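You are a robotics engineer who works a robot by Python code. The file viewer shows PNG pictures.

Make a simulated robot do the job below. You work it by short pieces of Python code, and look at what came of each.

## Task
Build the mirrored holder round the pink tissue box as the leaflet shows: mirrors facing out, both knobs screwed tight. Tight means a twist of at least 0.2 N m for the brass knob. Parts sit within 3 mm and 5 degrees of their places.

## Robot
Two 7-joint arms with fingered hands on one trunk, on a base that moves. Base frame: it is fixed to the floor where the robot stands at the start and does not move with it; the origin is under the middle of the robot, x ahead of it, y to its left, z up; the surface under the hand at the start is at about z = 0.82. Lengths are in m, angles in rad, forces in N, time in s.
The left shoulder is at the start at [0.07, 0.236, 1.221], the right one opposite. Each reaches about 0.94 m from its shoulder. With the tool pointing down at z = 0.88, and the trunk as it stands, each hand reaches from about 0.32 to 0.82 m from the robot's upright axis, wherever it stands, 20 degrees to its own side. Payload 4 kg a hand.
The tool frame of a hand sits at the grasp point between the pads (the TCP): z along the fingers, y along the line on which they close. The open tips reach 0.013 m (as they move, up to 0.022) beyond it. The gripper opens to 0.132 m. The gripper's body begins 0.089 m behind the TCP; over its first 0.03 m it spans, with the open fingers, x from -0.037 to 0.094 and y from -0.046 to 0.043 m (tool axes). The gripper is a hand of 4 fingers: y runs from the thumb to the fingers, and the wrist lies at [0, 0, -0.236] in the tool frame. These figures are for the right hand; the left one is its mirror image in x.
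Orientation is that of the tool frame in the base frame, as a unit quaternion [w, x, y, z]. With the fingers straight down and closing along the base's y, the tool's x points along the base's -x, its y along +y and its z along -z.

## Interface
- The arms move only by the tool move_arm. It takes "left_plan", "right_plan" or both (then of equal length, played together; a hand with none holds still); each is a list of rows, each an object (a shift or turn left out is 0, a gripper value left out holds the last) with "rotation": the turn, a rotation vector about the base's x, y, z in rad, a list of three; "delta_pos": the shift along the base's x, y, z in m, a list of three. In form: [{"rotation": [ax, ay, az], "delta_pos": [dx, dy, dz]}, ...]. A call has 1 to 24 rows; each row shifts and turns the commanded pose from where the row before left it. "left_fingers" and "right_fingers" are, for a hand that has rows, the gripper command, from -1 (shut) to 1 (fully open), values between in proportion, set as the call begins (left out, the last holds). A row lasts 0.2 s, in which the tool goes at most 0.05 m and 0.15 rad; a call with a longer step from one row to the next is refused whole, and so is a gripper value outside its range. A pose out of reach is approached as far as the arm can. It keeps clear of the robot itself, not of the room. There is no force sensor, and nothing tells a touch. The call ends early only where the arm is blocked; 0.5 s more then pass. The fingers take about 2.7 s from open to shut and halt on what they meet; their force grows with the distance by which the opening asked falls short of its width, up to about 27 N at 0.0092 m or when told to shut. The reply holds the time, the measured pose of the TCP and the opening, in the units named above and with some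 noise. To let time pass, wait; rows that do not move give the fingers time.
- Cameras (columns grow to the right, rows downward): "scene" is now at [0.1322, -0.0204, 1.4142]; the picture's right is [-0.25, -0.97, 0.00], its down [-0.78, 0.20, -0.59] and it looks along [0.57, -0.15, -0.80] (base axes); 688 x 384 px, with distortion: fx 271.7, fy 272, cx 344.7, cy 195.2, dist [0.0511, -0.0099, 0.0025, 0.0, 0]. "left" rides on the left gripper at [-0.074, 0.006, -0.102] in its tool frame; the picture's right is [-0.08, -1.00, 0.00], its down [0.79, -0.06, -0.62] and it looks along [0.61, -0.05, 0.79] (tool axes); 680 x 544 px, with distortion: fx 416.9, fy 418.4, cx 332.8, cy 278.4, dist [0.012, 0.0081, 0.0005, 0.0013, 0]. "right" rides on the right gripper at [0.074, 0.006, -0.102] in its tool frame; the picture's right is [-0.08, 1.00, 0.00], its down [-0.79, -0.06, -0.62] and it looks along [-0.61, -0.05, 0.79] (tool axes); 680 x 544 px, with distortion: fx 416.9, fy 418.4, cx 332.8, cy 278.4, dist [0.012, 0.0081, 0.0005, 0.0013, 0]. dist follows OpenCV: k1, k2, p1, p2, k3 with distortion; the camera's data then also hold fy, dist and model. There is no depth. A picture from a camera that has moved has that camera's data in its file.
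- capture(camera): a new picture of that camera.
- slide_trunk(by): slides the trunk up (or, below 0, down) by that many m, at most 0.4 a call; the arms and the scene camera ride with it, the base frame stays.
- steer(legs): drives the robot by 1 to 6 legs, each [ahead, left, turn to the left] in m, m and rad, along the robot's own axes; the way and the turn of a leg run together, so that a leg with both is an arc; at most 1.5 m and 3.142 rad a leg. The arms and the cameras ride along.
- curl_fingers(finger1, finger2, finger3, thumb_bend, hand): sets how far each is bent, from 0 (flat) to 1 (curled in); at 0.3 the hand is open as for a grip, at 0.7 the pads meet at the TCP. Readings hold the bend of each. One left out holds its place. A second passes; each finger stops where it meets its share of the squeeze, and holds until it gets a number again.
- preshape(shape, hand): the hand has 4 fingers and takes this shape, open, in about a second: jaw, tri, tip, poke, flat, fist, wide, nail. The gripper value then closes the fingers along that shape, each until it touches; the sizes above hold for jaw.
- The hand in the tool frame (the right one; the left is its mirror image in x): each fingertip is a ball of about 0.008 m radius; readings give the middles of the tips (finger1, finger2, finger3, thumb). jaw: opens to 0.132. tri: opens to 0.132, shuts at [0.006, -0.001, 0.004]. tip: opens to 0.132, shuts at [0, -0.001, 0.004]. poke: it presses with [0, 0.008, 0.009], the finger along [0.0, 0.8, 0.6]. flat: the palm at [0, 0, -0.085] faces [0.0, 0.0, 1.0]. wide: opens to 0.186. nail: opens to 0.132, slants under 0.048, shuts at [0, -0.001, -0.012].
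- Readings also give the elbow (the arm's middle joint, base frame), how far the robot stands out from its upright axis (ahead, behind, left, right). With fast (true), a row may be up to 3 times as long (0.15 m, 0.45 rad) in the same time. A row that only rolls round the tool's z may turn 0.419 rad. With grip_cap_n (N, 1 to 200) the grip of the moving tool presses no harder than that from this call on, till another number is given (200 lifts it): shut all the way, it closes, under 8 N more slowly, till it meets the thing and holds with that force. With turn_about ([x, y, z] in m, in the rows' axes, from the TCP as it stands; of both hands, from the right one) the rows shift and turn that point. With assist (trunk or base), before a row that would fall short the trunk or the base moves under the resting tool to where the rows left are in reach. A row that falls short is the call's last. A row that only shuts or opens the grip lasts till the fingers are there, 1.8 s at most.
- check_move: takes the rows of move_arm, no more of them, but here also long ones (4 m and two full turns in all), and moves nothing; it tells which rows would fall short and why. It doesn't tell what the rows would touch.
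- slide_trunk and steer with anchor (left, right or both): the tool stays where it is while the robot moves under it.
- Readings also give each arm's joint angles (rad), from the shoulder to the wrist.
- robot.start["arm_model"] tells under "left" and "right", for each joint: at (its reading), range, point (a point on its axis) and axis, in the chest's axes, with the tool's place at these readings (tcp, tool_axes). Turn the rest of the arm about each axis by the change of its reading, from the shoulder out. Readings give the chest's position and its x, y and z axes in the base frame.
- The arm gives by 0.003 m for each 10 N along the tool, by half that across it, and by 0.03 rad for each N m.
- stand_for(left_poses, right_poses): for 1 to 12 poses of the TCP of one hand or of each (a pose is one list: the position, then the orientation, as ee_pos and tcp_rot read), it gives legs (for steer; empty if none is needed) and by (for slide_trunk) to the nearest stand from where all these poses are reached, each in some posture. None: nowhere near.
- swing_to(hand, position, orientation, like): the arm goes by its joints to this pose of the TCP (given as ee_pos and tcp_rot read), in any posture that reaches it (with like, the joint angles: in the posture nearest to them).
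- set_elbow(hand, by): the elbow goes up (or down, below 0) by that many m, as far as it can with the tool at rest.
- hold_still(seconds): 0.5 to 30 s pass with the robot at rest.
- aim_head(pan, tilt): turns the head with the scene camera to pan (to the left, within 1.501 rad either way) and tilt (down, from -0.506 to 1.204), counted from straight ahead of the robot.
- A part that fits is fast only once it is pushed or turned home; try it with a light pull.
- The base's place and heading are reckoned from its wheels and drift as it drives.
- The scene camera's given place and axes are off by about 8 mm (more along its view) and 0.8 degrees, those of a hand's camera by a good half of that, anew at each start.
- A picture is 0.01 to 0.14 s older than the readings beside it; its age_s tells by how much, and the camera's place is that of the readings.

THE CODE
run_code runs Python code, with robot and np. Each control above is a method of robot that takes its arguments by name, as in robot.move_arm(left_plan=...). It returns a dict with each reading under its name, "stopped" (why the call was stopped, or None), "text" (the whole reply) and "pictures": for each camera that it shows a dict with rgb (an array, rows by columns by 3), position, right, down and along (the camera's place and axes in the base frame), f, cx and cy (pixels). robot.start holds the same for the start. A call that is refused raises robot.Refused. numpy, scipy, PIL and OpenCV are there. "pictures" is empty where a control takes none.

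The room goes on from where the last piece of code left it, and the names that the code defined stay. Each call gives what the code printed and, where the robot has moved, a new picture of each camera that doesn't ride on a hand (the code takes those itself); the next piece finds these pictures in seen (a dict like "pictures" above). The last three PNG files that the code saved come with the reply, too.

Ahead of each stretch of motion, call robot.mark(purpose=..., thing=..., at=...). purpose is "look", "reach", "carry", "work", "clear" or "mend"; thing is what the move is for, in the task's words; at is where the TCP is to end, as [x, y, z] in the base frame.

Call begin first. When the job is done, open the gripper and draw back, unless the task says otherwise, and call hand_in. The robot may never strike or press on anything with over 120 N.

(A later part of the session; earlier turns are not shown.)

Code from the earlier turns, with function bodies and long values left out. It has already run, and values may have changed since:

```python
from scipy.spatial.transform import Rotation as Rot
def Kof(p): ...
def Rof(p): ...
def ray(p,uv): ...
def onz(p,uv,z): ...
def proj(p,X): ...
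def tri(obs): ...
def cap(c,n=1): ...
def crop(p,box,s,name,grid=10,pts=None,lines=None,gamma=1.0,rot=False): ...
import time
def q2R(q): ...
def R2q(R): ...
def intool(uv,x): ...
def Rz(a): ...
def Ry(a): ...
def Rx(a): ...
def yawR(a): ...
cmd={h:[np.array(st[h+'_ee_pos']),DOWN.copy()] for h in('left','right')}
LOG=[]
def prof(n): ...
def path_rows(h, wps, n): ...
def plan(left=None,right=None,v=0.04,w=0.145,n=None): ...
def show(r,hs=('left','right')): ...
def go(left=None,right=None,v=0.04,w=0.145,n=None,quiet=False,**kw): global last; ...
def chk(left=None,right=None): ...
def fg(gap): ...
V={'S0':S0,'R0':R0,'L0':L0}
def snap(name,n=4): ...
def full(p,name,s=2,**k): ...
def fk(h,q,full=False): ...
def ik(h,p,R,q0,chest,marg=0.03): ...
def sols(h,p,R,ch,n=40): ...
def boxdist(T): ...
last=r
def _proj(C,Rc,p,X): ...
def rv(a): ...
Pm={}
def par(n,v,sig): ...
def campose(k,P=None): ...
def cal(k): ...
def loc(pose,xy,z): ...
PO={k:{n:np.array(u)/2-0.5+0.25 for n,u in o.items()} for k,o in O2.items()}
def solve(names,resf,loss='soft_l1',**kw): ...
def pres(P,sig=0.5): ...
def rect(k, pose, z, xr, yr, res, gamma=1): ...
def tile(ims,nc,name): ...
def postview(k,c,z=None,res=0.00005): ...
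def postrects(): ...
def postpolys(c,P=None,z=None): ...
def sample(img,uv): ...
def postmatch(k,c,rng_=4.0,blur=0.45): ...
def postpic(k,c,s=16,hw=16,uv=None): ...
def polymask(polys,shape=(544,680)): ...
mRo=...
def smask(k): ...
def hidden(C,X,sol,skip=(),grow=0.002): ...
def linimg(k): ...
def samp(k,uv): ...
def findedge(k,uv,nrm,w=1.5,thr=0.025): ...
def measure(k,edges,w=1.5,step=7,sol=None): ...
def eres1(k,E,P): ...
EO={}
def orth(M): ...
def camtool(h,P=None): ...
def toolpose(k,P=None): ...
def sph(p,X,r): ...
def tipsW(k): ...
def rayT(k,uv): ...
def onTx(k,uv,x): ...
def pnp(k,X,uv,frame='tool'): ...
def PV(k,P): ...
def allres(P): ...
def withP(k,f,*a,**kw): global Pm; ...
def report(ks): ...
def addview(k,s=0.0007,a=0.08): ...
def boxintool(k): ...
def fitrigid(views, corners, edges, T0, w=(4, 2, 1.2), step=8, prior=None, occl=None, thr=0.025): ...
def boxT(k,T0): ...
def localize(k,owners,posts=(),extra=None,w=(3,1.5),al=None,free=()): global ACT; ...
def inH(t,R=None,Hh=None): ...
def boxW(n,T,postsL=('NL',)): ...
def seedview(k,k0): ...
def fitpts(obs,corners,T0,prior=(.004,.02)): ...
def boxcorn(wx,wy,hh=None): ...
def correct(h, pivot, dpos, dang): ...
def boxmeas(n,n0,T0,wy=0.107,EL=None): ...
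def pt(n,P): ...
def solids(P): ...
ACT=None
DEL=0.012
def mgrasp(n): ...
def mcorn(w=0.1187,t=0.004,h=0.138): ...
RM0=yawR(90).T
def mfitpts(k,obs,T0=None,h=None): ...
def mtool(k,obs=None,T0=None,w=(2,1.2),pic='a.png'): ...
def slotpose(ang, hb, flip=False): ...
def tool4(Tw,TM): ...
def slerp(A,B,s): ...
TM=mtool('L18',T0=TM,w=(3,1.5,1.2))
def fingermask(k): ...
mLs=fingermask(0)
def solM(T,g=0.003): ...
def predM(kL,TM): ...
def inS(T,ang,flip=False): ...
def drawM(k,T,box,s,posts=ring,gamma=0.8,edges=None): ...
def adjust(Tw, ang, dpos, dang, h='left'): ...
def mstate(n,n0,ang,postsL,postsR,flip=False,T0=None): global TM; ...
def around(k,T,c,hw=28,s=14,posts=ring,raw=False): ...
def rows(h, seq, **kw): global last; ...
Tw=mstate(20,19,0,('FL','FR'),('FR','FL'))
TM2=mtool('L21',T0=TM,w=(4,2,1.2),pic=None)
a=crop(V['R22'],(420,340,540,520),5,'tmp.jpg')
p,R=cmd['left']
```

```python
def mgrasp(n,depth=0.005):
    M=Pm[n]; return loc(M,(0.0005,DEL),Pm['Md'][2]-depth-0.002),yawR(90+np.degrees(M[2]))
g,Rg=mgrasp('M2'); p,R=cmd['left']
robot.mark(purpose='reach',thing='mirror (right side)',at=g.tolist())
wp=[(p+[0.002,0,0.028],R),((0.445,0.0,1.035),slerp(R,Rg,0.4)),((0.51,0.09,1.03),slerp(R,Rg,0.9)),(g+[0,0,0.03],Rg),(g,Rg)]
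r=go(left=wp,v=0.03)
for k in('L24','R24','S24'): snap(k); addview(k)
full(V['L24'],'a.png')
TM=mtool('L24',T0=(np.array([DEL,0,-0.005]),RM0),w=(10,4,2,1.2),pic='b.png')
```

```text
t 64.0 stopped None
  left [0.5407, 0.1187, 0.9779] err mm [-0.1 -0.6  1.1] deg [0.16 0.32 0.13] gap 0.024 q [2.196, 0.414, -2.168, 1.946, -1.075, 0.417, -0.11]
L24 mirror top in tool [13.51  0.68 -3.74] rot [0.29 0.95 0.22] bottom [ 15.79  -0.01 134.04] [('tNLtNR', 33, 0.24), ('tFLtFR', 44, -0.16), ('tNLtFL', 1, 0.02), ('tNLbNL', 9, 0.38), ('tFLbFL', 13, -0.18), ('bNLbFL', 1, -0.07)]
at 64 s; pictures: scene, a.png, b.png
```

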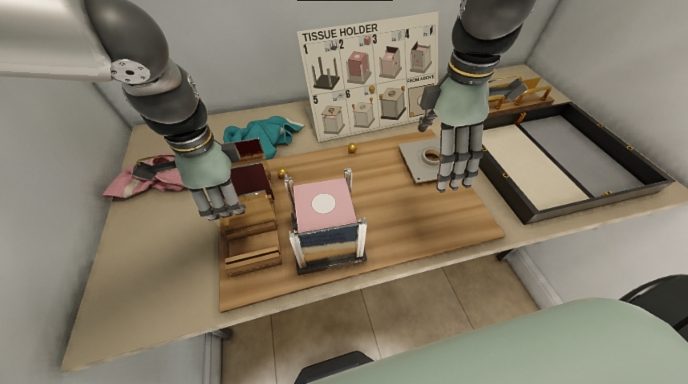

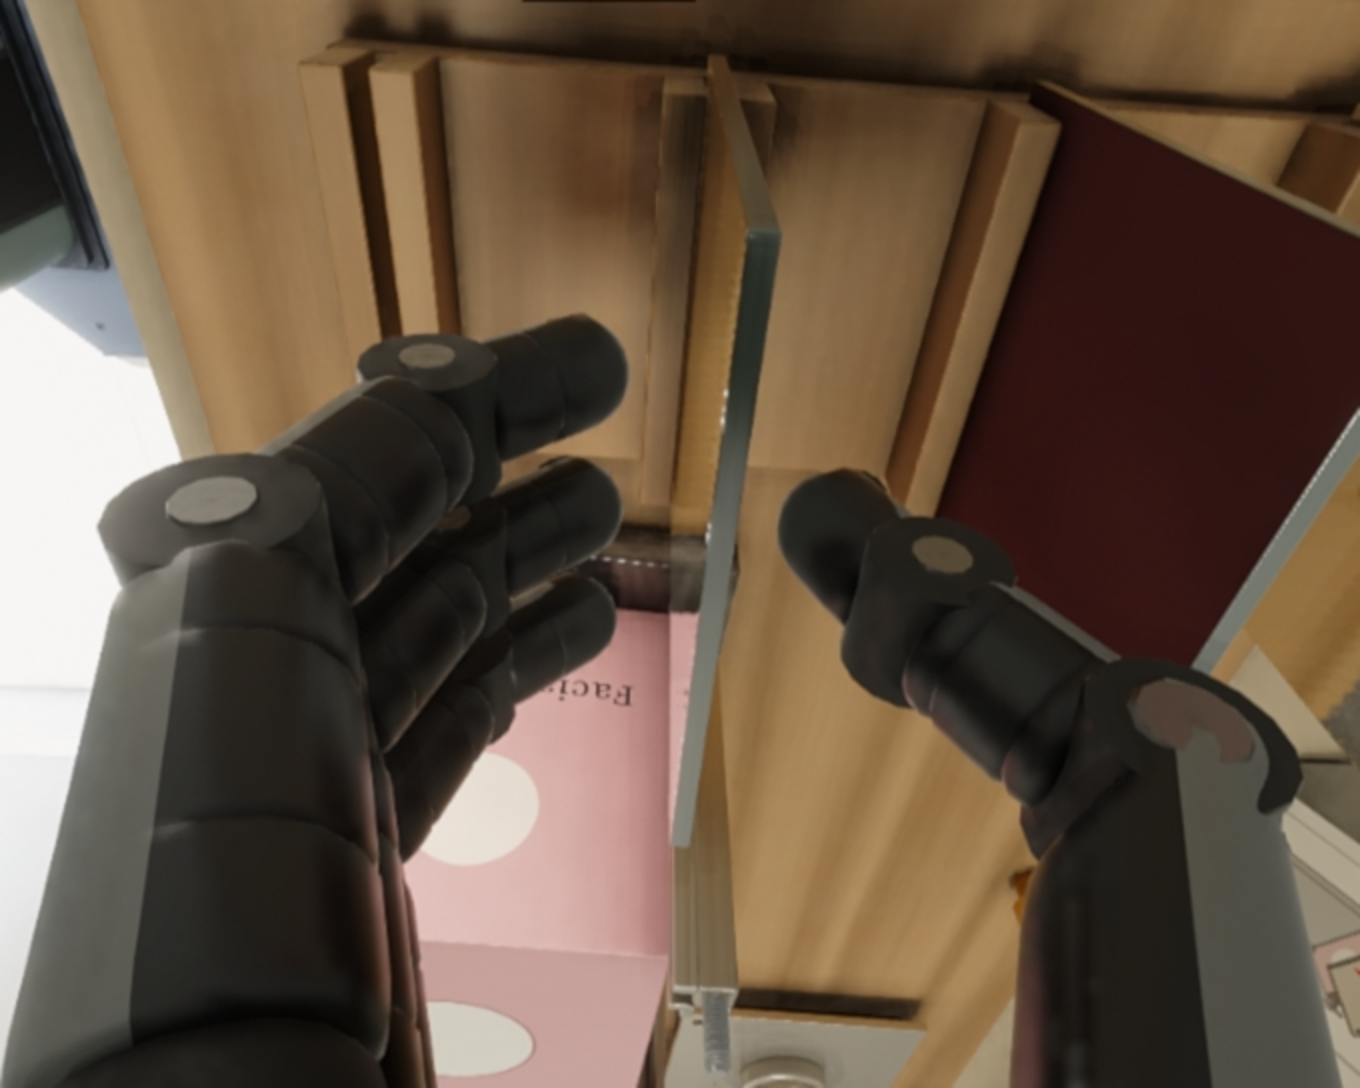

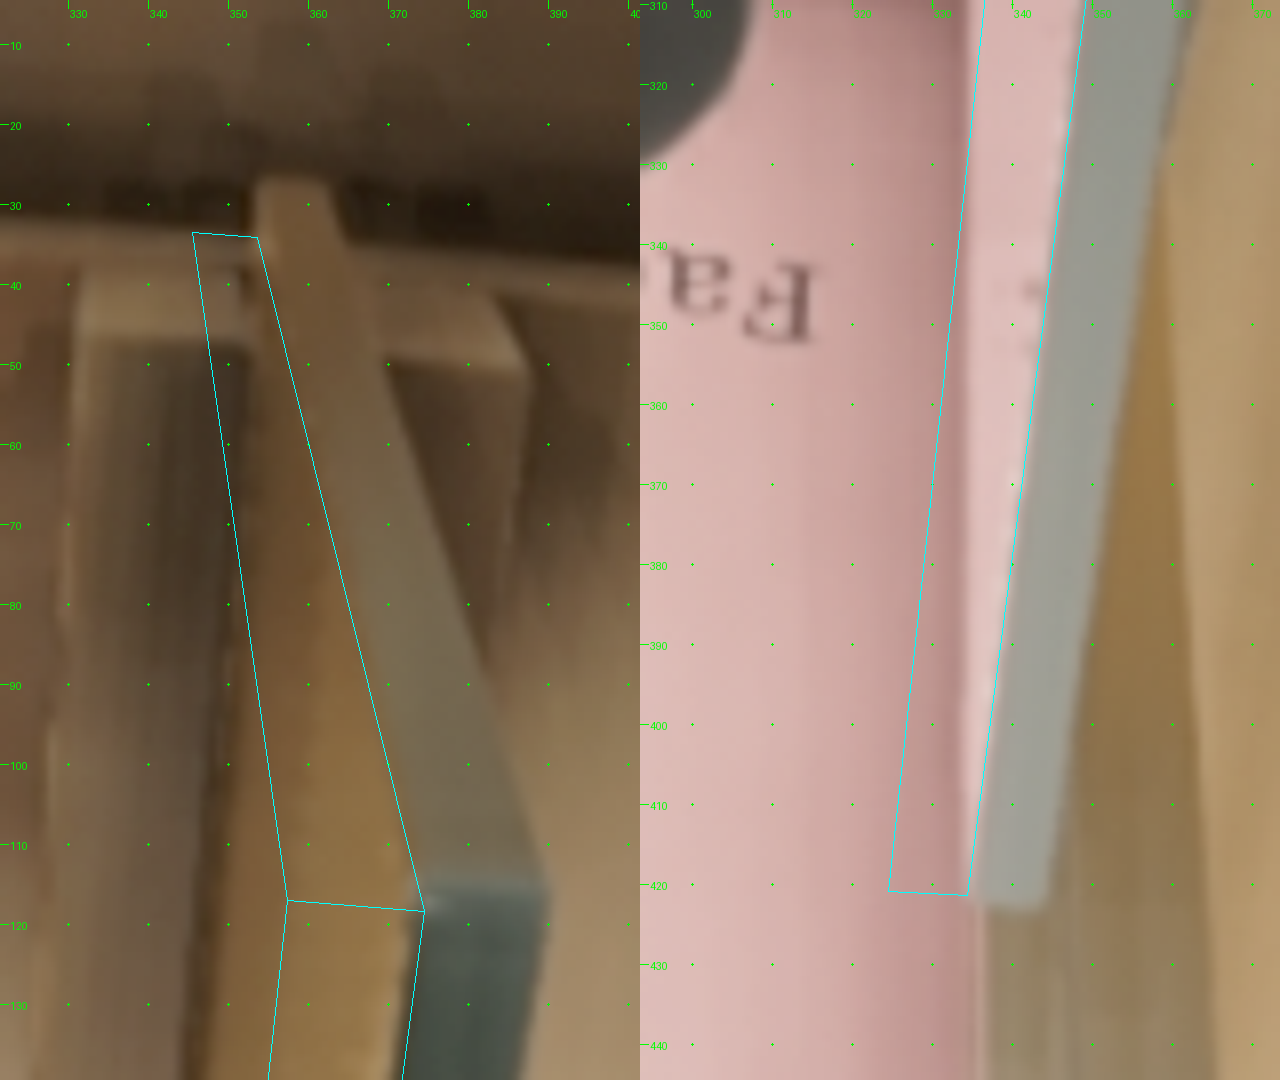

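```python
TM=mtool('L24',{'tNL':(373.3,115),'tFL':(390,115.5),'tNR':(334.7,422.5),'tFR':(344.3,423),'bNL':(353.3,26.5),'bFL':(362.3,27)},pic=None)
p,R=cmd['left']
r=rows('left',[(p+[0.0025,0,0],R)]+[(p+[0.0025,0,0],R)]*6,left_fingers=-1,grip_cap_n=20)
print(r['left_fingertips'])
robot.mark(purpose='carry',thing='mirror (right side)',at=[0.47,-0.12,0.995])
assert r['left_finger_gap']<0.003
p,R=cmd['left']
r=go(left=(p+[0,0,0.035],R),v=0.012); print(r['left_fingertips'])
snap('L25'); addview('L25')
TM1=(np.array([0.012,0.0015,-0.006]),Rx(4)@RM0)
TM=mtool('L25',T0=TM1,w=(5,2.5,1.2))
```

```text
L24 mirror top in tool [11.85 -2.79 -6.18] rot [ 0.32  0.18 -0.06] bottom [ 12.28  -3.55 131.61] [('tNLtNR', 59, 0.42), ('tFLtFR', 61, -0.25), ('tNLtFL', 3, 0.05), ('tNRtFR', 2, -0.01), ('tNLbNL', 13, 0.45), ('tFLbFL', 15, -0.36), ('bNLbFL', 1, -0.04)]
t 65.6 stopped None
  left [0.5427, 0.1202, 0.9778] err mm [-0.6  0.9  1. ] deg [0.16 0.32 0.13] gap 0.0009 q [2.194, 0.412, -2.169, 1.937, -1.073, 0.419, -0.117]
[[-0.0226, 0.0066, 0.0057], [0.0002, 0.0072, 0.0053], [0.023, 0.007, 0.0053], [0.0001, -0.0094, 0.0035]]
t 66.9 stopped None
  left [0.5435, 0.12, 1.0139] err mm [0.2 0.7 2.1] deg [0.16 0.16 0.13] gap 0.0 q [2.265, 0.414, -2.15, 1.927, -1.107, 0.499, -0.129]
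[[-0.0226, 0.0066, 0.0057], [0.0002, 0.0072, 0.0053], [0.023, 0.007, 0.0053], [0.0001, -0.0094, 0.0035]]
L25 mirror top in tool [12.2   0.34 -6.08] rot [ 3.59 -0.37 -0.66] bottom [ 11.27  -8.28 131.45] [('tNLtNR', 35, 0.02), ('tFLtFR', 31, 0.22), ('tNLtFL', 3, -0.01), ('tNRtFR', 1, 0.01), ('tNLbNL', 4, 0.07), ('tFLbFL', 9, -0.2), ('bNLbFL', 1, -0.0)]
at 67 s; pictures: scene, a.png
```

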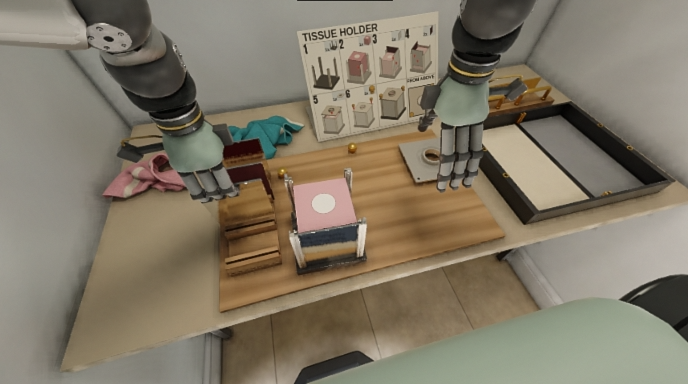

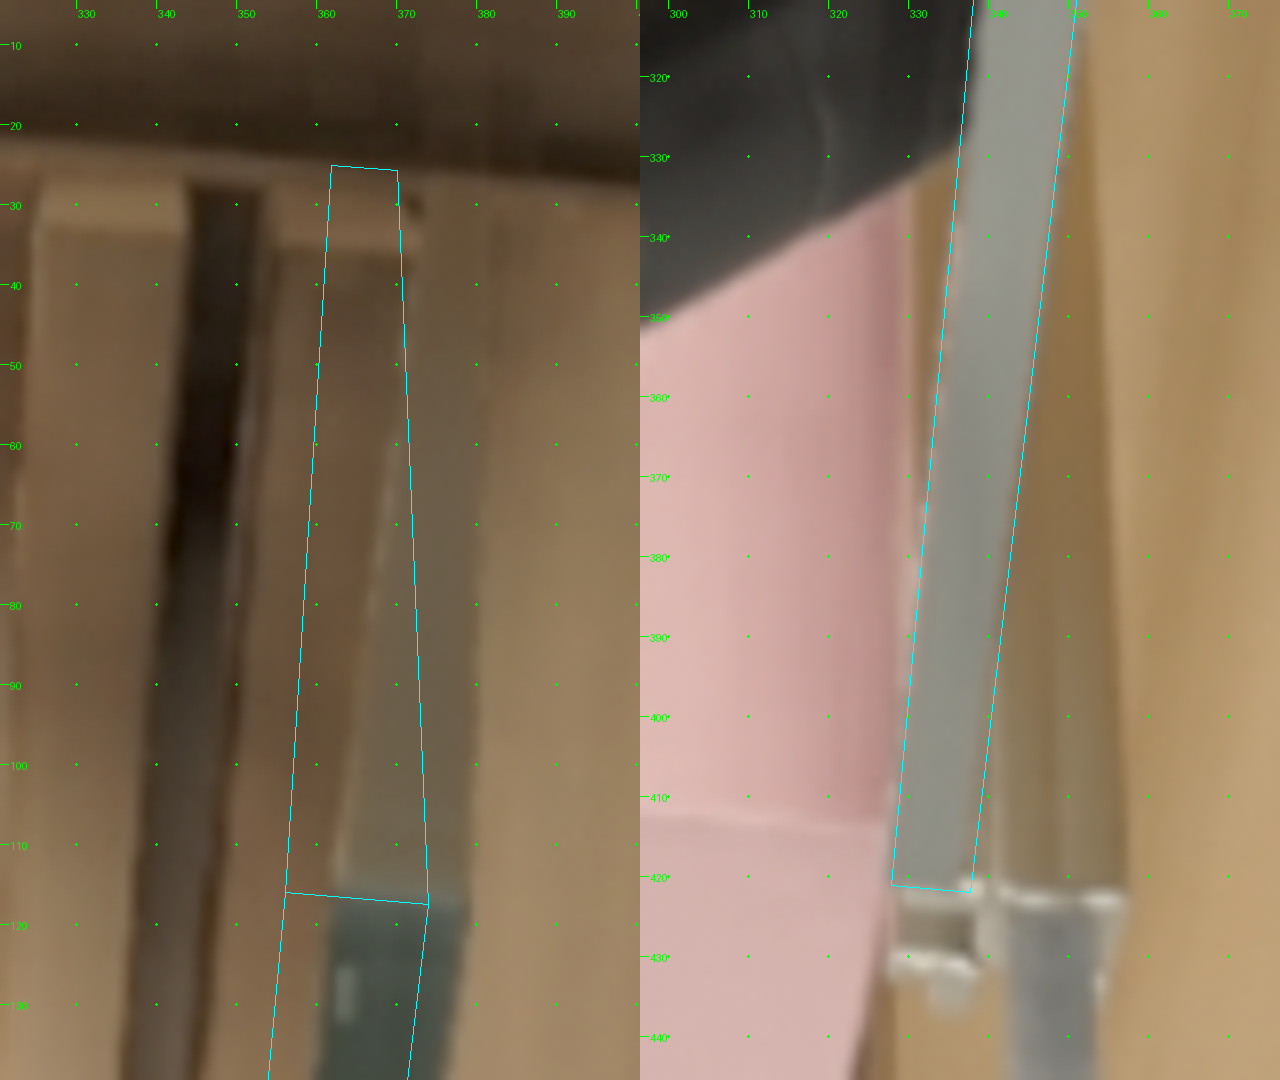

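```python
TM=mtool('L25',{'tNL':(362,116.3),'tFL':(379.2,117.3),'tNR':(327.7,421),'tFR':(337.8,421.8),'bNL':(373,25),'bFL':(381.5,25.7)},pic=None)
pt_,Rt_=tool4(slotpose(90,0.016),TM); print(pt_)
p,R=cmd['left']
wp=[((0.538,0.116,1.10),slerp(R,Rt_,0.04)),((0.53,0.10,1.143),slerp(R,Rt_,0.15)),((0.505,0.02,1.15),slerp(R,Rt_,0.55)),(pt_+[0.002,0.04,0.007],slerp(R,Rt_,0.95)),(pt_,Rt_)]
chk(left=wp)
r=go(left=wp,v=0.035)
for k in('L26','R26','S26'): snap(k); addview(k)
full(V['L26'],'b.png'); crop(V['R26'],(240,330,520,544),5,'c.png')
TM=mtool('L26',T0=TM,w=(3,1.5,1.2))
```

```text
L25 mirror top in tool [12.16  0.06 -6.14] rot [ 5.43 -0.41  0.25] bottom [ 11.2  -12.97 131.04] [('tNLtNR', 54, 0.64), ('tFLtFR', 59, -0.17), ('tNLtFL', 3, -0.07), ('tNRtFR', 2, -0.01), ('tNLbNL', 17, 0.12), ('tFLbFL', 14, 0.02), ('bNLbFL', 1, -0.0)]
[ 0.4688 -0.1218  1.1396]
every row is in reach
left fingertips at the last pose, as now bent (base frame): [[0.445, -0.127, 1.137], [0.468, -0.128, 1.137], [0.491, -0.13, 1.138], [0.469, -0.112, 1.138]]
t 70.8 stopped None
  left [0.4677, -0.1217, 1.14] err mm [-1.1  0.1  0.4] deg [-0.29  0.13  0.15] gap 0.0002 q [2.334, -0.017, -1.717, 1.618, -1.227, 0.74, 1.689]
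L26 mirror top in tool [12.32 -0.01 -6.04] rot [ 6.21 -0.55 -0.05] bottom [ 10.98 -14.92 130.94] [('tNLtNR', 53, 0.1), ('tFLtFR', 53, -0.01), ('tNLtFL', 3, -0.05), ('tNRtFR', 2, -0.0), ('tNLbNL', 18, -0.02), ('tFLbFL', 17, 0.04), ('bNLbFL', 1, 0.01)]
at 71 s; pictures: scene, b.png, c.png, a.png
```

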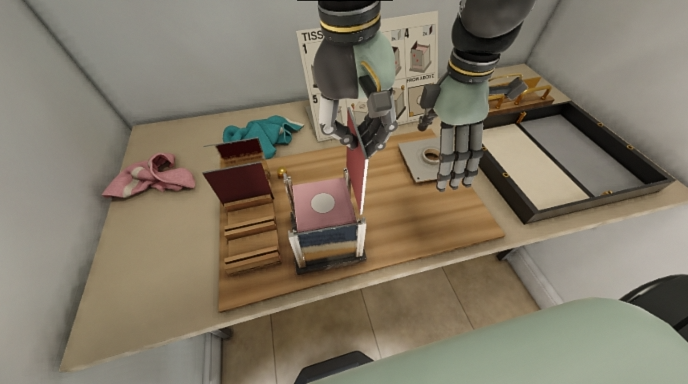

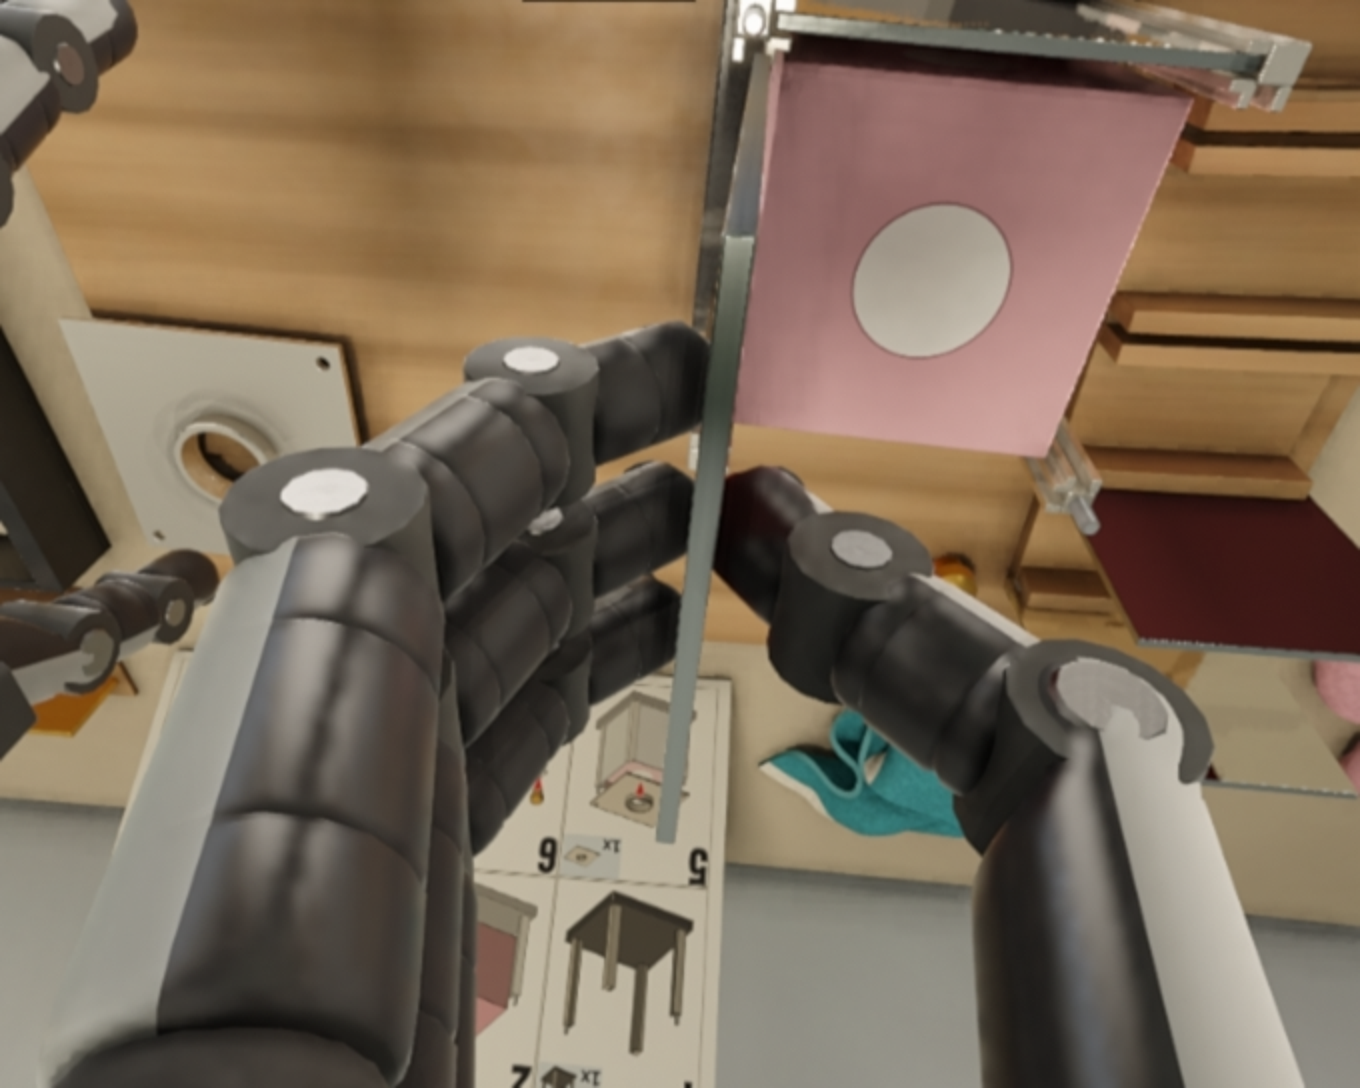

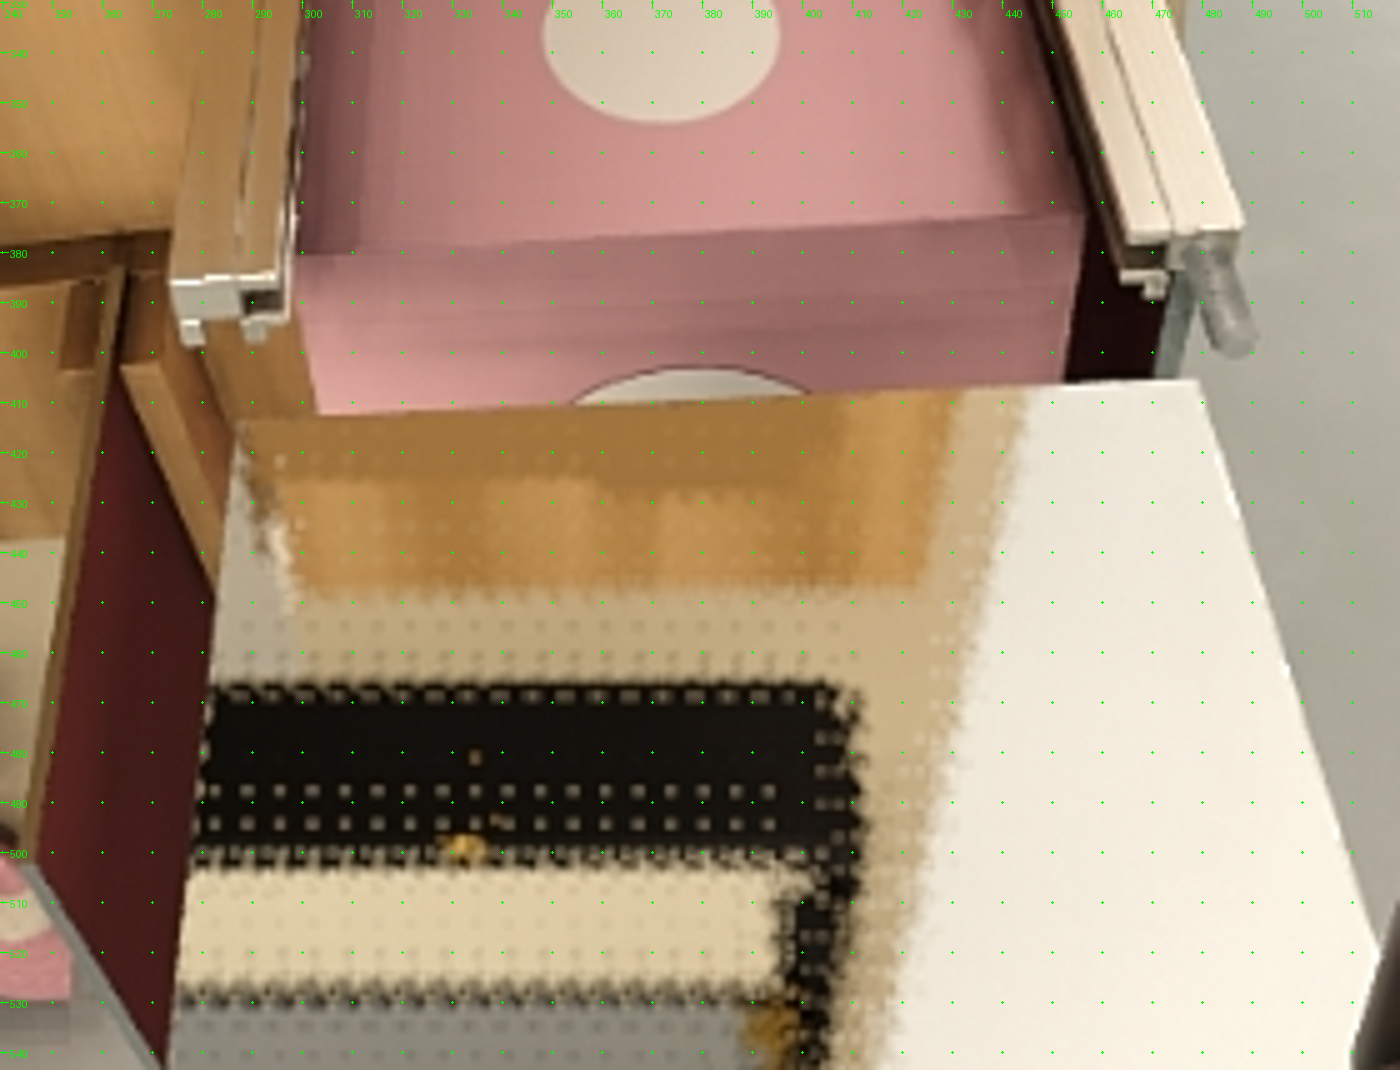

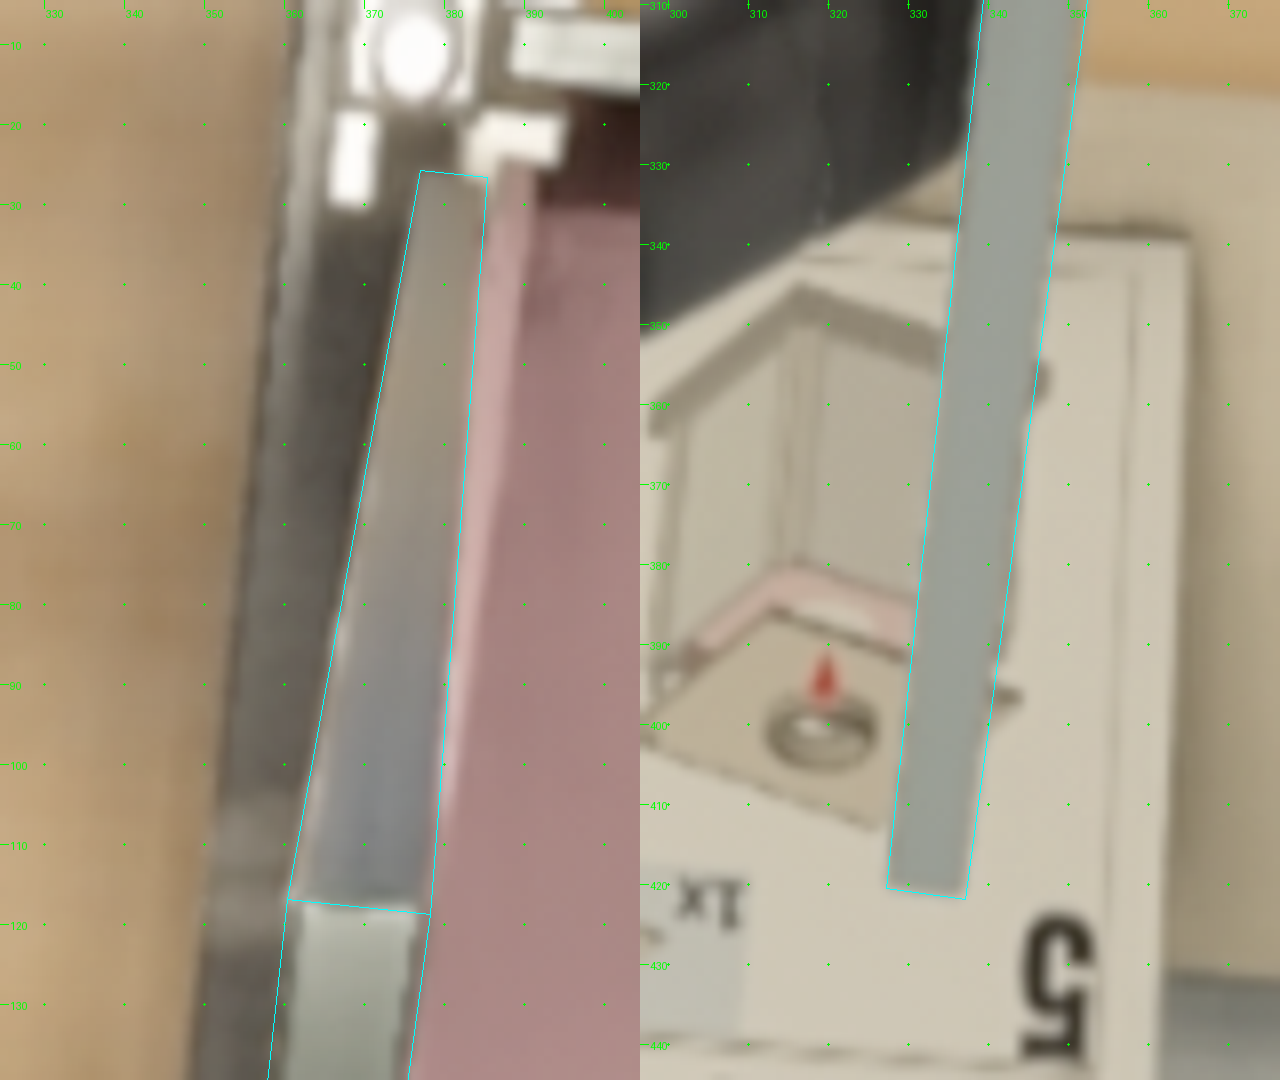

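```python
par('box4',Pm['box3'],0.01); A3={'box':'box4','boxd':'boxd3'}
mLs=mLs|np.roll(mLs,9,1)
V['L26']['mask']=mLs; V['R26']['mask']=mRo; V['R24']['mask']=mRo; V['S24']['mask']=smask('S24')
seedview('R24','R20'); seedview('S24','S18')
localize('R24',['box','base','lid'],('FR','FL'),None,w=(3,2,1.3),al=A3,free=['box4'])
print('box',inH(np.r_[Pm['box4'][:2],0])[:2],np.degrees(Pm['box4'][2]-Pm['hold'][2]))
Tw=predM('L26',TM); inS(Tw,90)
PO['L26']={'pc.NR':np.array([377.5,11.7])}
localize('L26',['box'],('NL','FL'),solM(Tw),w=(4,2,1.3),al=A3)
Tw=predM('L26',TM); inS(Tw,90)
seedview('R26','R24'); localize('R26',['box','base','lid'],('FR','NR'),solM(Tw),w=(3,1.3),al=A3)
tile([around('L26',Tw,'NR'),around('L26',Tw,'NL'),drawM('R26',Tw,(260,370,316,426),14),drawM('R26',Tw,(450,365,506,421),14)],2,'a.png')
```

```text
R24 v [ 0.5  0.5 -0.1  0.4  1.3  0.3] edges 9 rms 0.28 [] {'pc.FR': [-0.6, -0.7], 'pc.FL': [-0.8, 0.4]}
box [ 0.9 -0.7] 0.31247981537108727
  lower +y corner [ 1.12  0.37 17.34]  lower -y corner [ 1.99  0.38 16.76]  top [  0.43  -0.31 154.84]  deg [ 0.28 -0.47  0.42]  (x: inward)
L26 v [-1.3  0.6 -0.2  1.1 -0.5 -1.8] edges 3 rms 0.27 [] {'pc.NR': [1.1, -0.8], 'pc.NL': [0.7, 0.8], 'pc.FL': [0.1, 1.0]}
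  lower +y corner [ 2.19  0.34 17.86]  lower -y corner [ 2.82  0.34 17.32]  top [  1.25  -0.3  155.38]  deg [ 0.27 -0.52  0.3 ]  (x: inward)
R26 v [ 0.5  0.1 -0.6  0.2  0.9  1.3] edges 6 rms 0.38 [] {'pc.FR': [-1.0, -0.3]}
at 71 s; pictures: a.png
```

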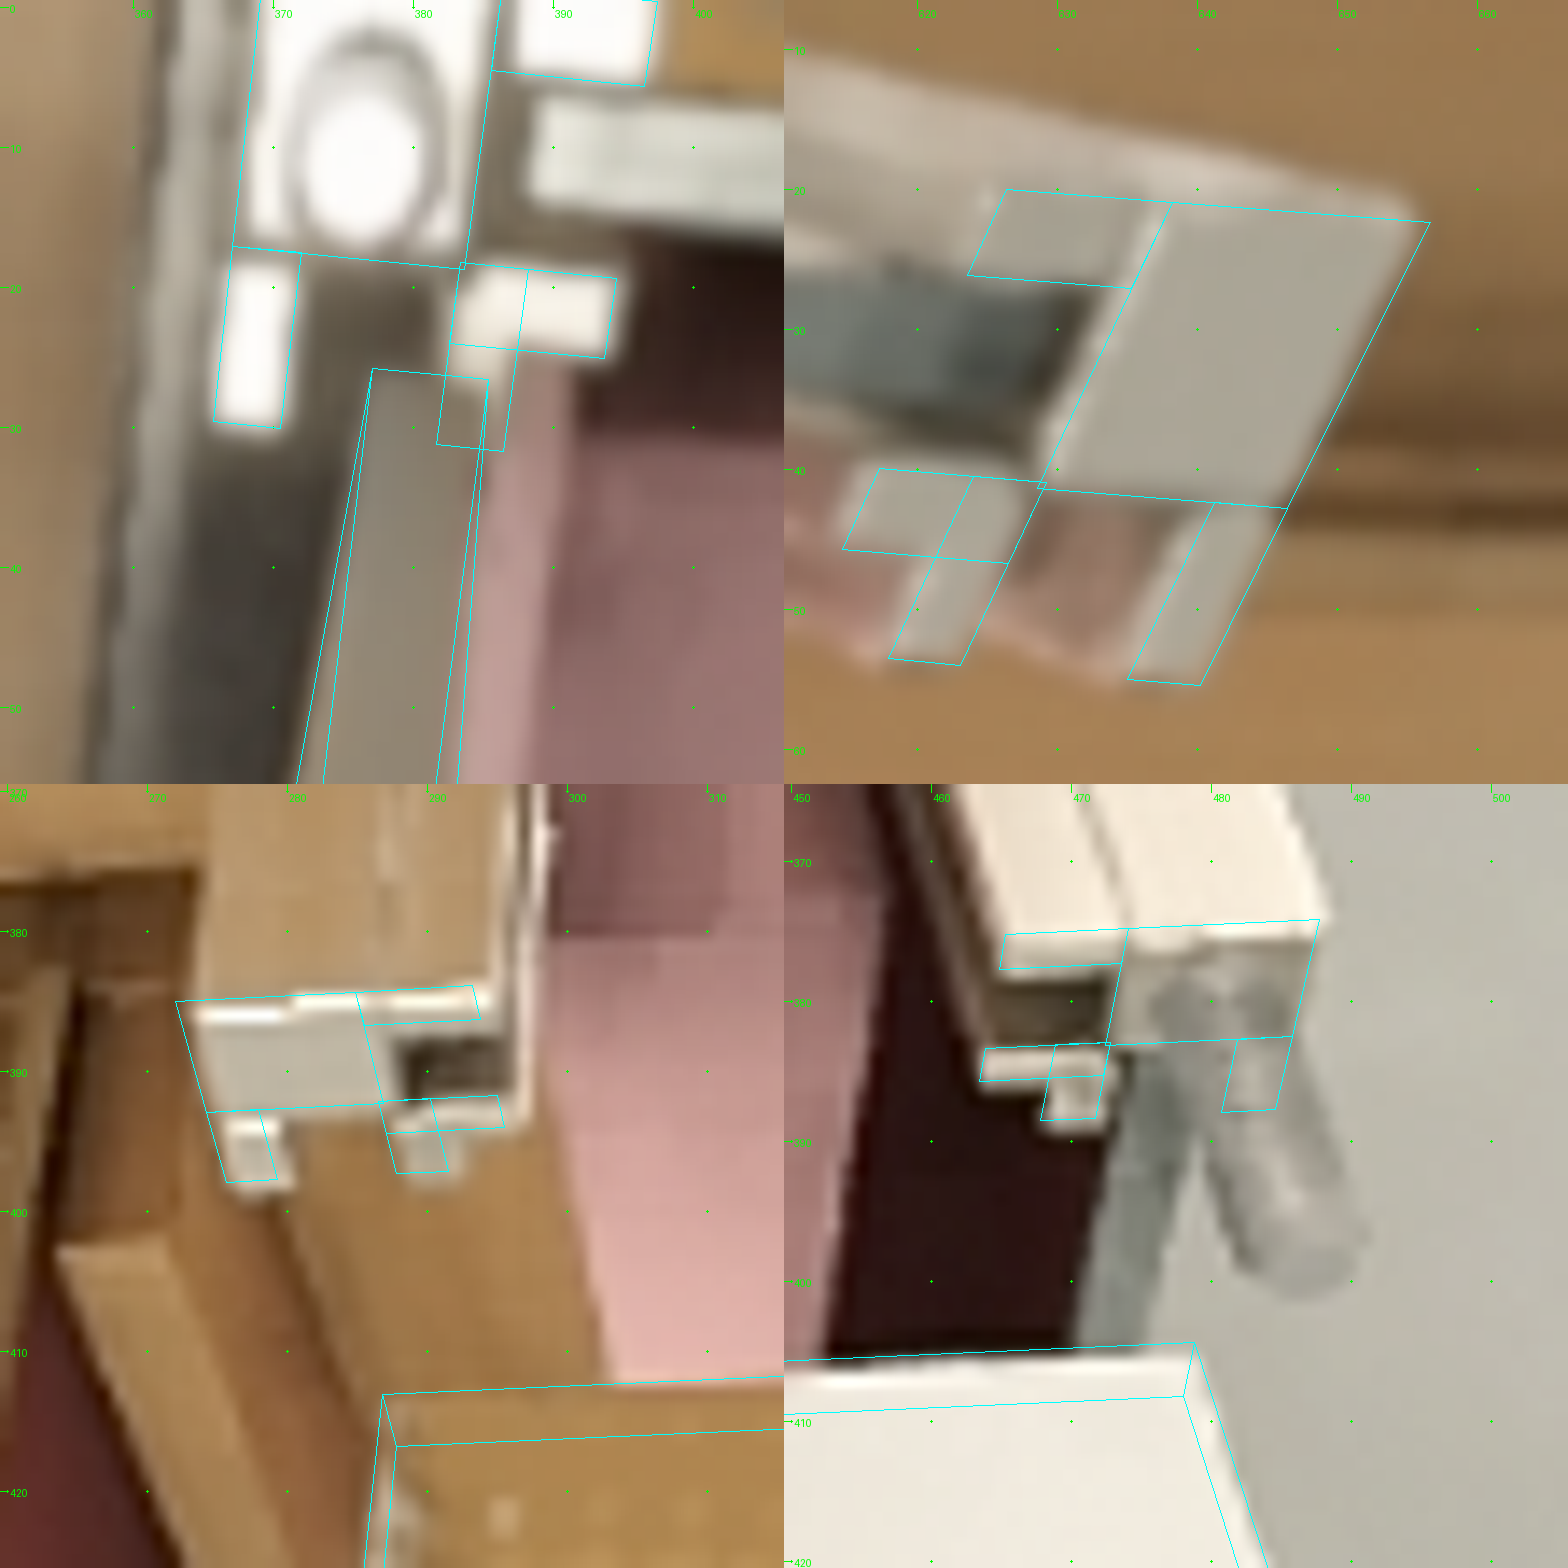

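```python
def allres(P):
    out=[]
    for k,o in PO.items():
        if not o or (ACT and k not in ACT): continue
        Q=PV(k,P); C,R=campose(k,P); sg=np.array([0.2 if n.startswith('pc') else 0.9 for n in o])[:,None]
        out.append(((_proj(C,R,V[k],[pt(n,Q) for n in o])-np.array(list(o.values())))/sg).ravel())
    for k,E in EO.items():
        if E and (not ACT or k in ACT): out.append(eres1(k,E,PV(k,P))/np.concatenate([np.full(len(e[2]),0.35*np.sqrt(max(len(e[2])/2,1))) for e in E]))
    return np.concatenate(out)
PO['L18']['pc.NL']=np.array([368.0,11.2]); PO['R19'].pop('pc.NR',None)
for k in('S1','S2','S3','S6','S18','R19','R20'): PO.pop(k,None); EO.pop(k,None)
names=[n for n in Pm if n!='gone' and(not n.startswith('v_') or n[2:] in EO)]
t0=time.time(); solve(names,allres,max_nfev=6); print(time.time()-t0)
for n in('m_left','m_right','zb','hold','holdd','boxd3','box4','Md','lid','lidd','stud','M3'): print(n,np.round(Pm[n]*1000,1))
report(['R14','R24','R26','L18','L19','L20','L26'])
TM=mtool('L26',T0=TM,w=(1.5,1.2),pic=None); Tw=predM('L26',TM); o,a=inS(Tw,90)
p,R=adjust(Tw,90,[-o[0]-0.3,-o[1],3.3-o[2]],[-a[0]*0.7,-a[1]+0.1,-a[2]]); print((p-cmd['left'][0])*1000)
r=go(left=(p,R),n=3)
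Tw=mstate(27,26,90,('NL','FL'),('FR','NR')) if seedview('S26','S24') is None else None
tile([around('L27',Tw,'NR'),around('R27',Tw,'FR',22,18),around('L27',Tw,'NR',raw=True),around('R27',Tw,'NR',22,18)],2,'a.png')
```

```text
42.539849042892456
m_left [-3.7 -1.6 -1.5 -2.2 -4.2  3.8]
m_right [-1.7  3.8  2.5 -6.7 -2.2 -1.2]
zb [833.5]
hold [485.2 -58.6 -66.6]
holdd [ 77.2  18.8  69.3 159. ]
boxd3 [111.4 109.5 126.4]
box4 [486.3 -58.9 -64.7   0. ]
Md [ 59.5   1.8 984.4]
lid [ 646.8 -403.9  -53.   851.7]
lidd [74.9 65.3]
stud [64.5 14. ]
M3 [622.6 106.6  -1.3  -0. ]
R14 v [-0.9  0.4 -0.5  0.5  0.9 -0.9] edges 13 rms 0.34 [] {'pc.NR': [0.6, -0.1]}
R24 v [ 0.1 -0.   0.1  0.1  1.   0.4] edges 9 rms 0.31 [] {'pc.FR': [-0.0, -0.5]}
R26 v [ 0.3 -0.4 -0.3 -0.3  1.   1.5] edges 6 rms 0.40 [] {'pc.NR': [-0.1, -0.4]}
L18 v [ 0.1  0.7 -0.7  0.1 -0.5 -1.6] edges 3 rms 0.31 [] {'pc.NL': [0.3, -0.6]}
L19 v [-0.9  1.4  0.1  0.3 -1.  -1. ] edges 3 rms 0.22 [] {}
L20 v [-0.4  0.6 -0.1  1.1  0.2  0.7] edges 3 rms 0.25 [] {}
L26 v [-1.3  0.3 -0.4  1.  -1.1 -2.7] edges 3 rms 0.21 [] {'pc.NR': [0.2, -0.7], 'pc.FL': [0.0, 0.5]}
L26 mirror top in tool [12.35 -0.38 -6.18] rot [ 6.19 -0.62  0.01] bottom [ 10.87 -15.25 130.81] [('tNLtNR', 52, 0.03), ('tFLtFR', 51, 0.02), ('tNLtFL', 3, -0.01), ('tNLbNL', 18, 0.02), ('tFLbFL', 17, 0.04), ('bNLbFL', 1, -0.01)]
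  lower +y corner [ 2.61  0.33 17.36]  lower -y corner [ 2.94  0.34 16.76]  top [  1.57  -0.36 154.85]  deg [ 0.29 -0.5   0.16]  (x: inward)
[ -0.2404  -1.667  -13.7788]
t 72.0 stopped None
  left [0.4683, -0.1238, 1.1278] err mm [-0.3 -0.4  2. ] deg [0.2  0.07 0.32] gap 0.0002 q [2.306, -0.019, -1.716, 1.642, -1.213, 0.698, 1.712]
L27 mirror top in tool [12.13 -0.24 -6.97] rot [ 6.67 -0.63  0.04] bottom [ 10.61 -16.25 129.89] [('tNLtNR', 54, 0.08), ('tFLtFR', 59, -0.03), ('tNLtFL', 3, -0.1), ('tNRtFR', 2, -0.0), ('tNLbNL', 18, 0.06), ('tFLbFL', 11, -0.04), ('bNLbFL', 1, 0.0)]
L27 v [-0.1  0.1  1.4  1.4  2.  -0.6] edges 3 rms 0.25 [] {}
R27 v [ 0.  -0.2 -0.2  0.3  0.3  1.2] edges 6 rms 0.42 [] {'pc.NR': [-0.7, -0.3]}
  lower +y corner [ 1.64 -0.11  4.13]  lower -y corner [ 1.96 -0.1   4.21]  top [ -0.32  -0.01 141.95]  deg [-0.04 -0.88  0.15]  (x: inward)
at 72 s; pictures: scene, a.png
```

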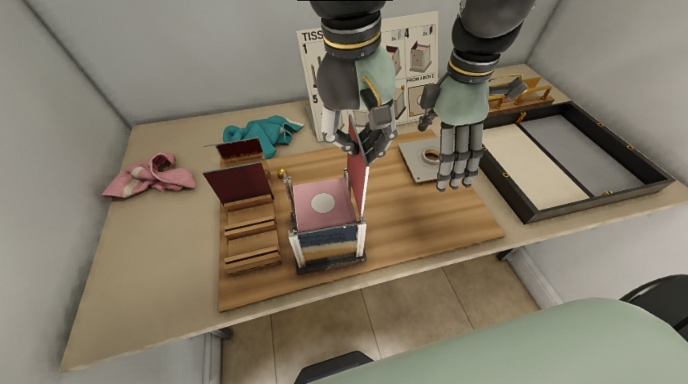

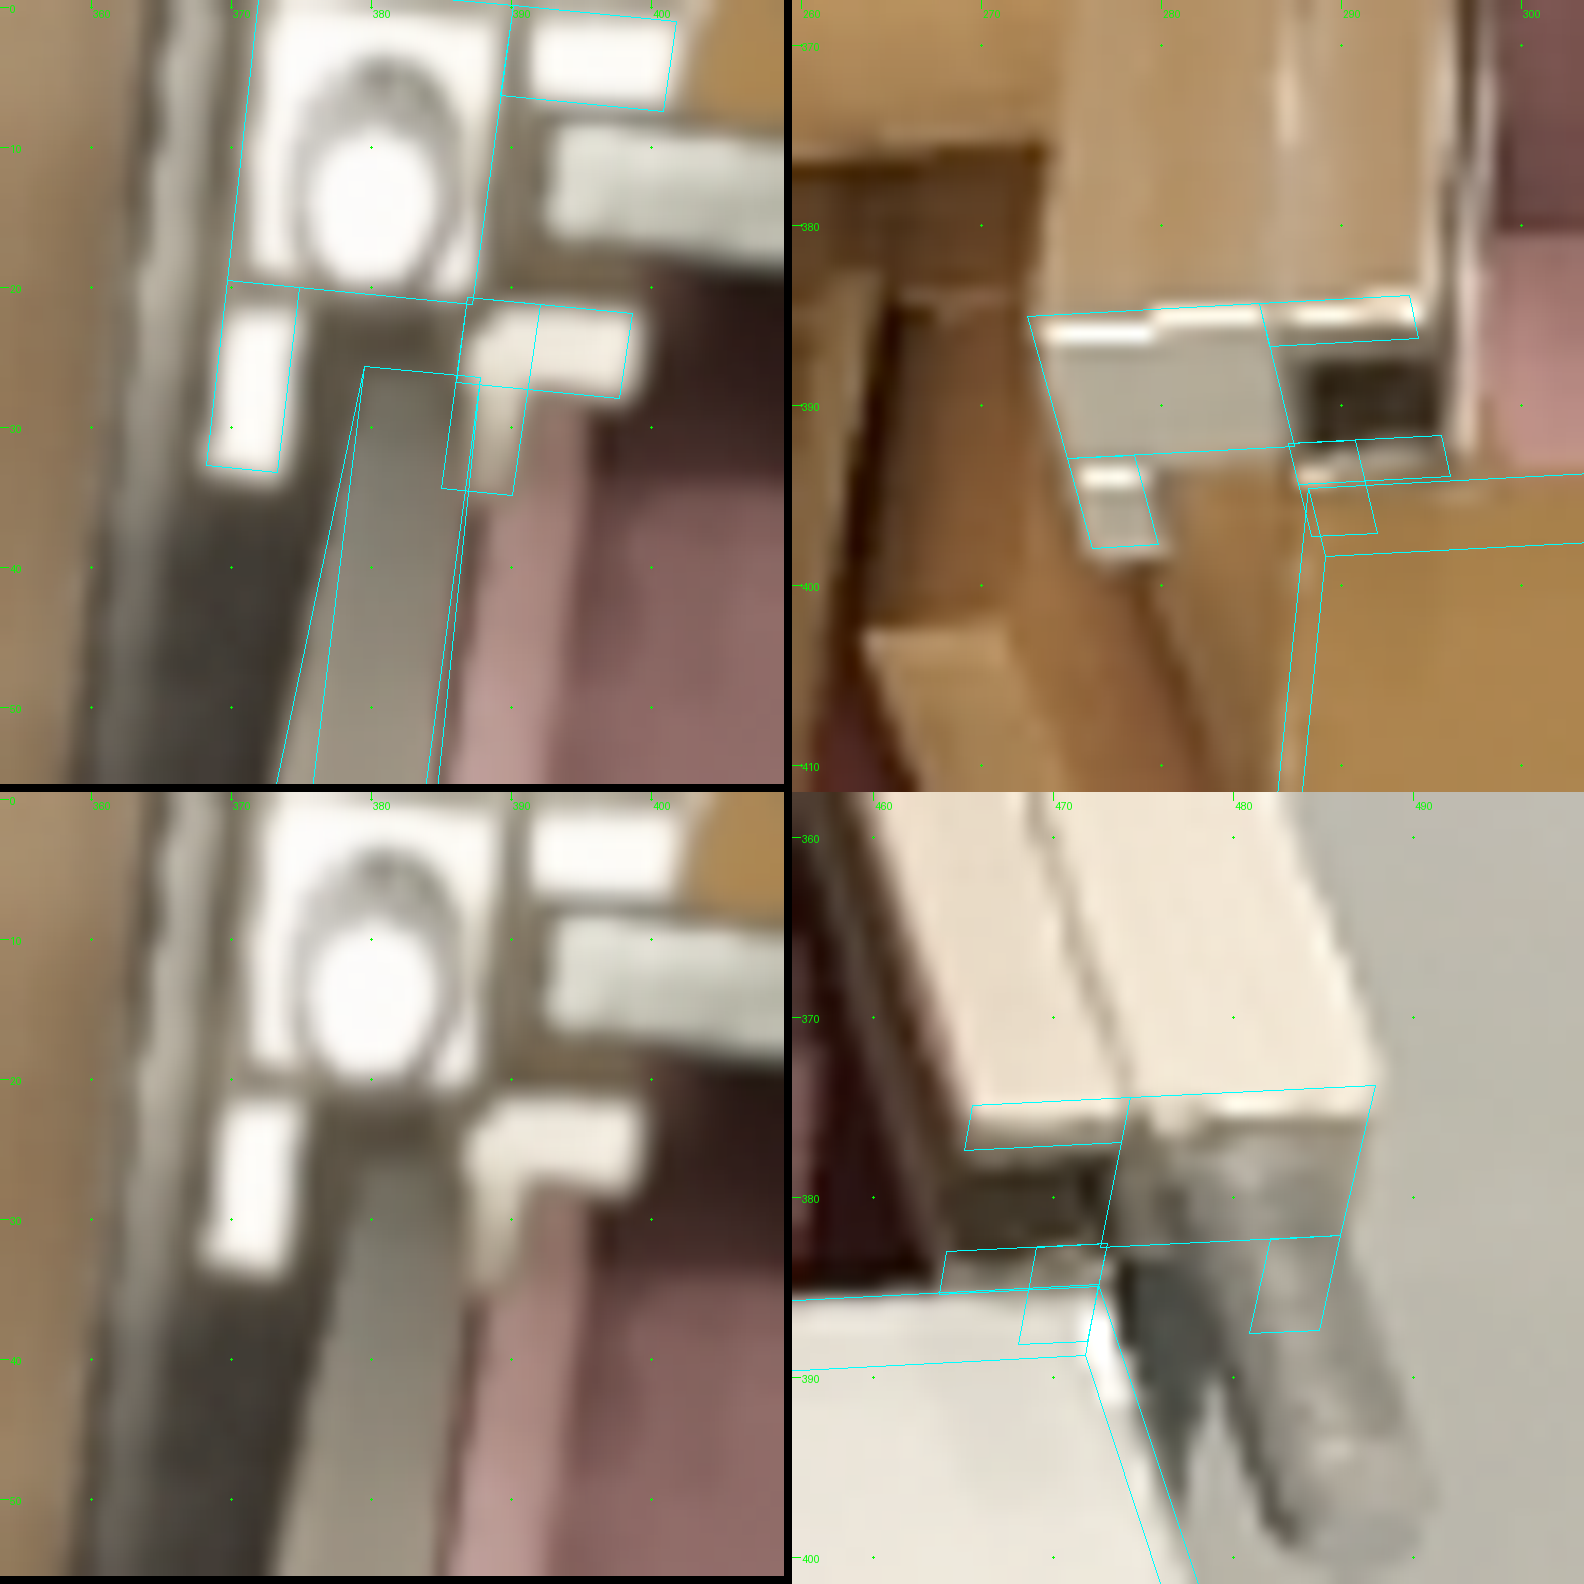

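```python
p,R=adjust(Tw,90,[-1.55,0.1,0],[0,0,-0.1])
r=rows('left',[(p+[0,0,-z/1000],R) for z in(0.5,1.5,4.5,8.5)])
Tw=mstate(28,27,90,('NL','FL'),('FR',))
tile([around('L28',Tw,'NR'),around('R28',Tw,'FR',22,18),around('L28',Tw,'NR',raw=True),around('R28',Tw,'NR',22,18)],2,'a.png')
```

```text
t 73.3 stopped None
  left [0.4681, -0.1244, 1.1187] err mm [-0.3  0.5  1.4] deg [0.2  0.07 0.42] gap 0.0002 q [2.29, -0.021, -1.717, 1.649, -1.208, 0.679, 1.721]
L28 mirror top in tool [12.03 -0.22 -7.15] rot [ 6.54 -0.77  0.06] bottom [ 10.19 -15.93 129.74] [('tNLtNR', 55, 0.05), ('tFLtFR', 55, 0.03), ('tNLtFL', 3, -0.1), ('tNRtFR', 2, 0.0), ('tNLbNL', 13, 0.02), ('tFLbFL', 11, -0.03)]
L28 v [-1.2 -0.4  1.4  0.1  2.2 -0.7] edges 3 rms 0.34 [] {'pc.NL': [1.1, -0.2]}
R28 v [-0.3 -0.2  0.3 -0.  -0.2  1.5] edges 5 rms 0.32 [] {}
  lower +y corner [-0.22  0.39 -3.35]  lower -y corner [ 0.15  0.39 -3.68]  top [ -1.88   0.   134.27]  deg [ 0.16 -0.77  0.18]  (x: inward)
at 73 s; pictures: scene, a.png
```

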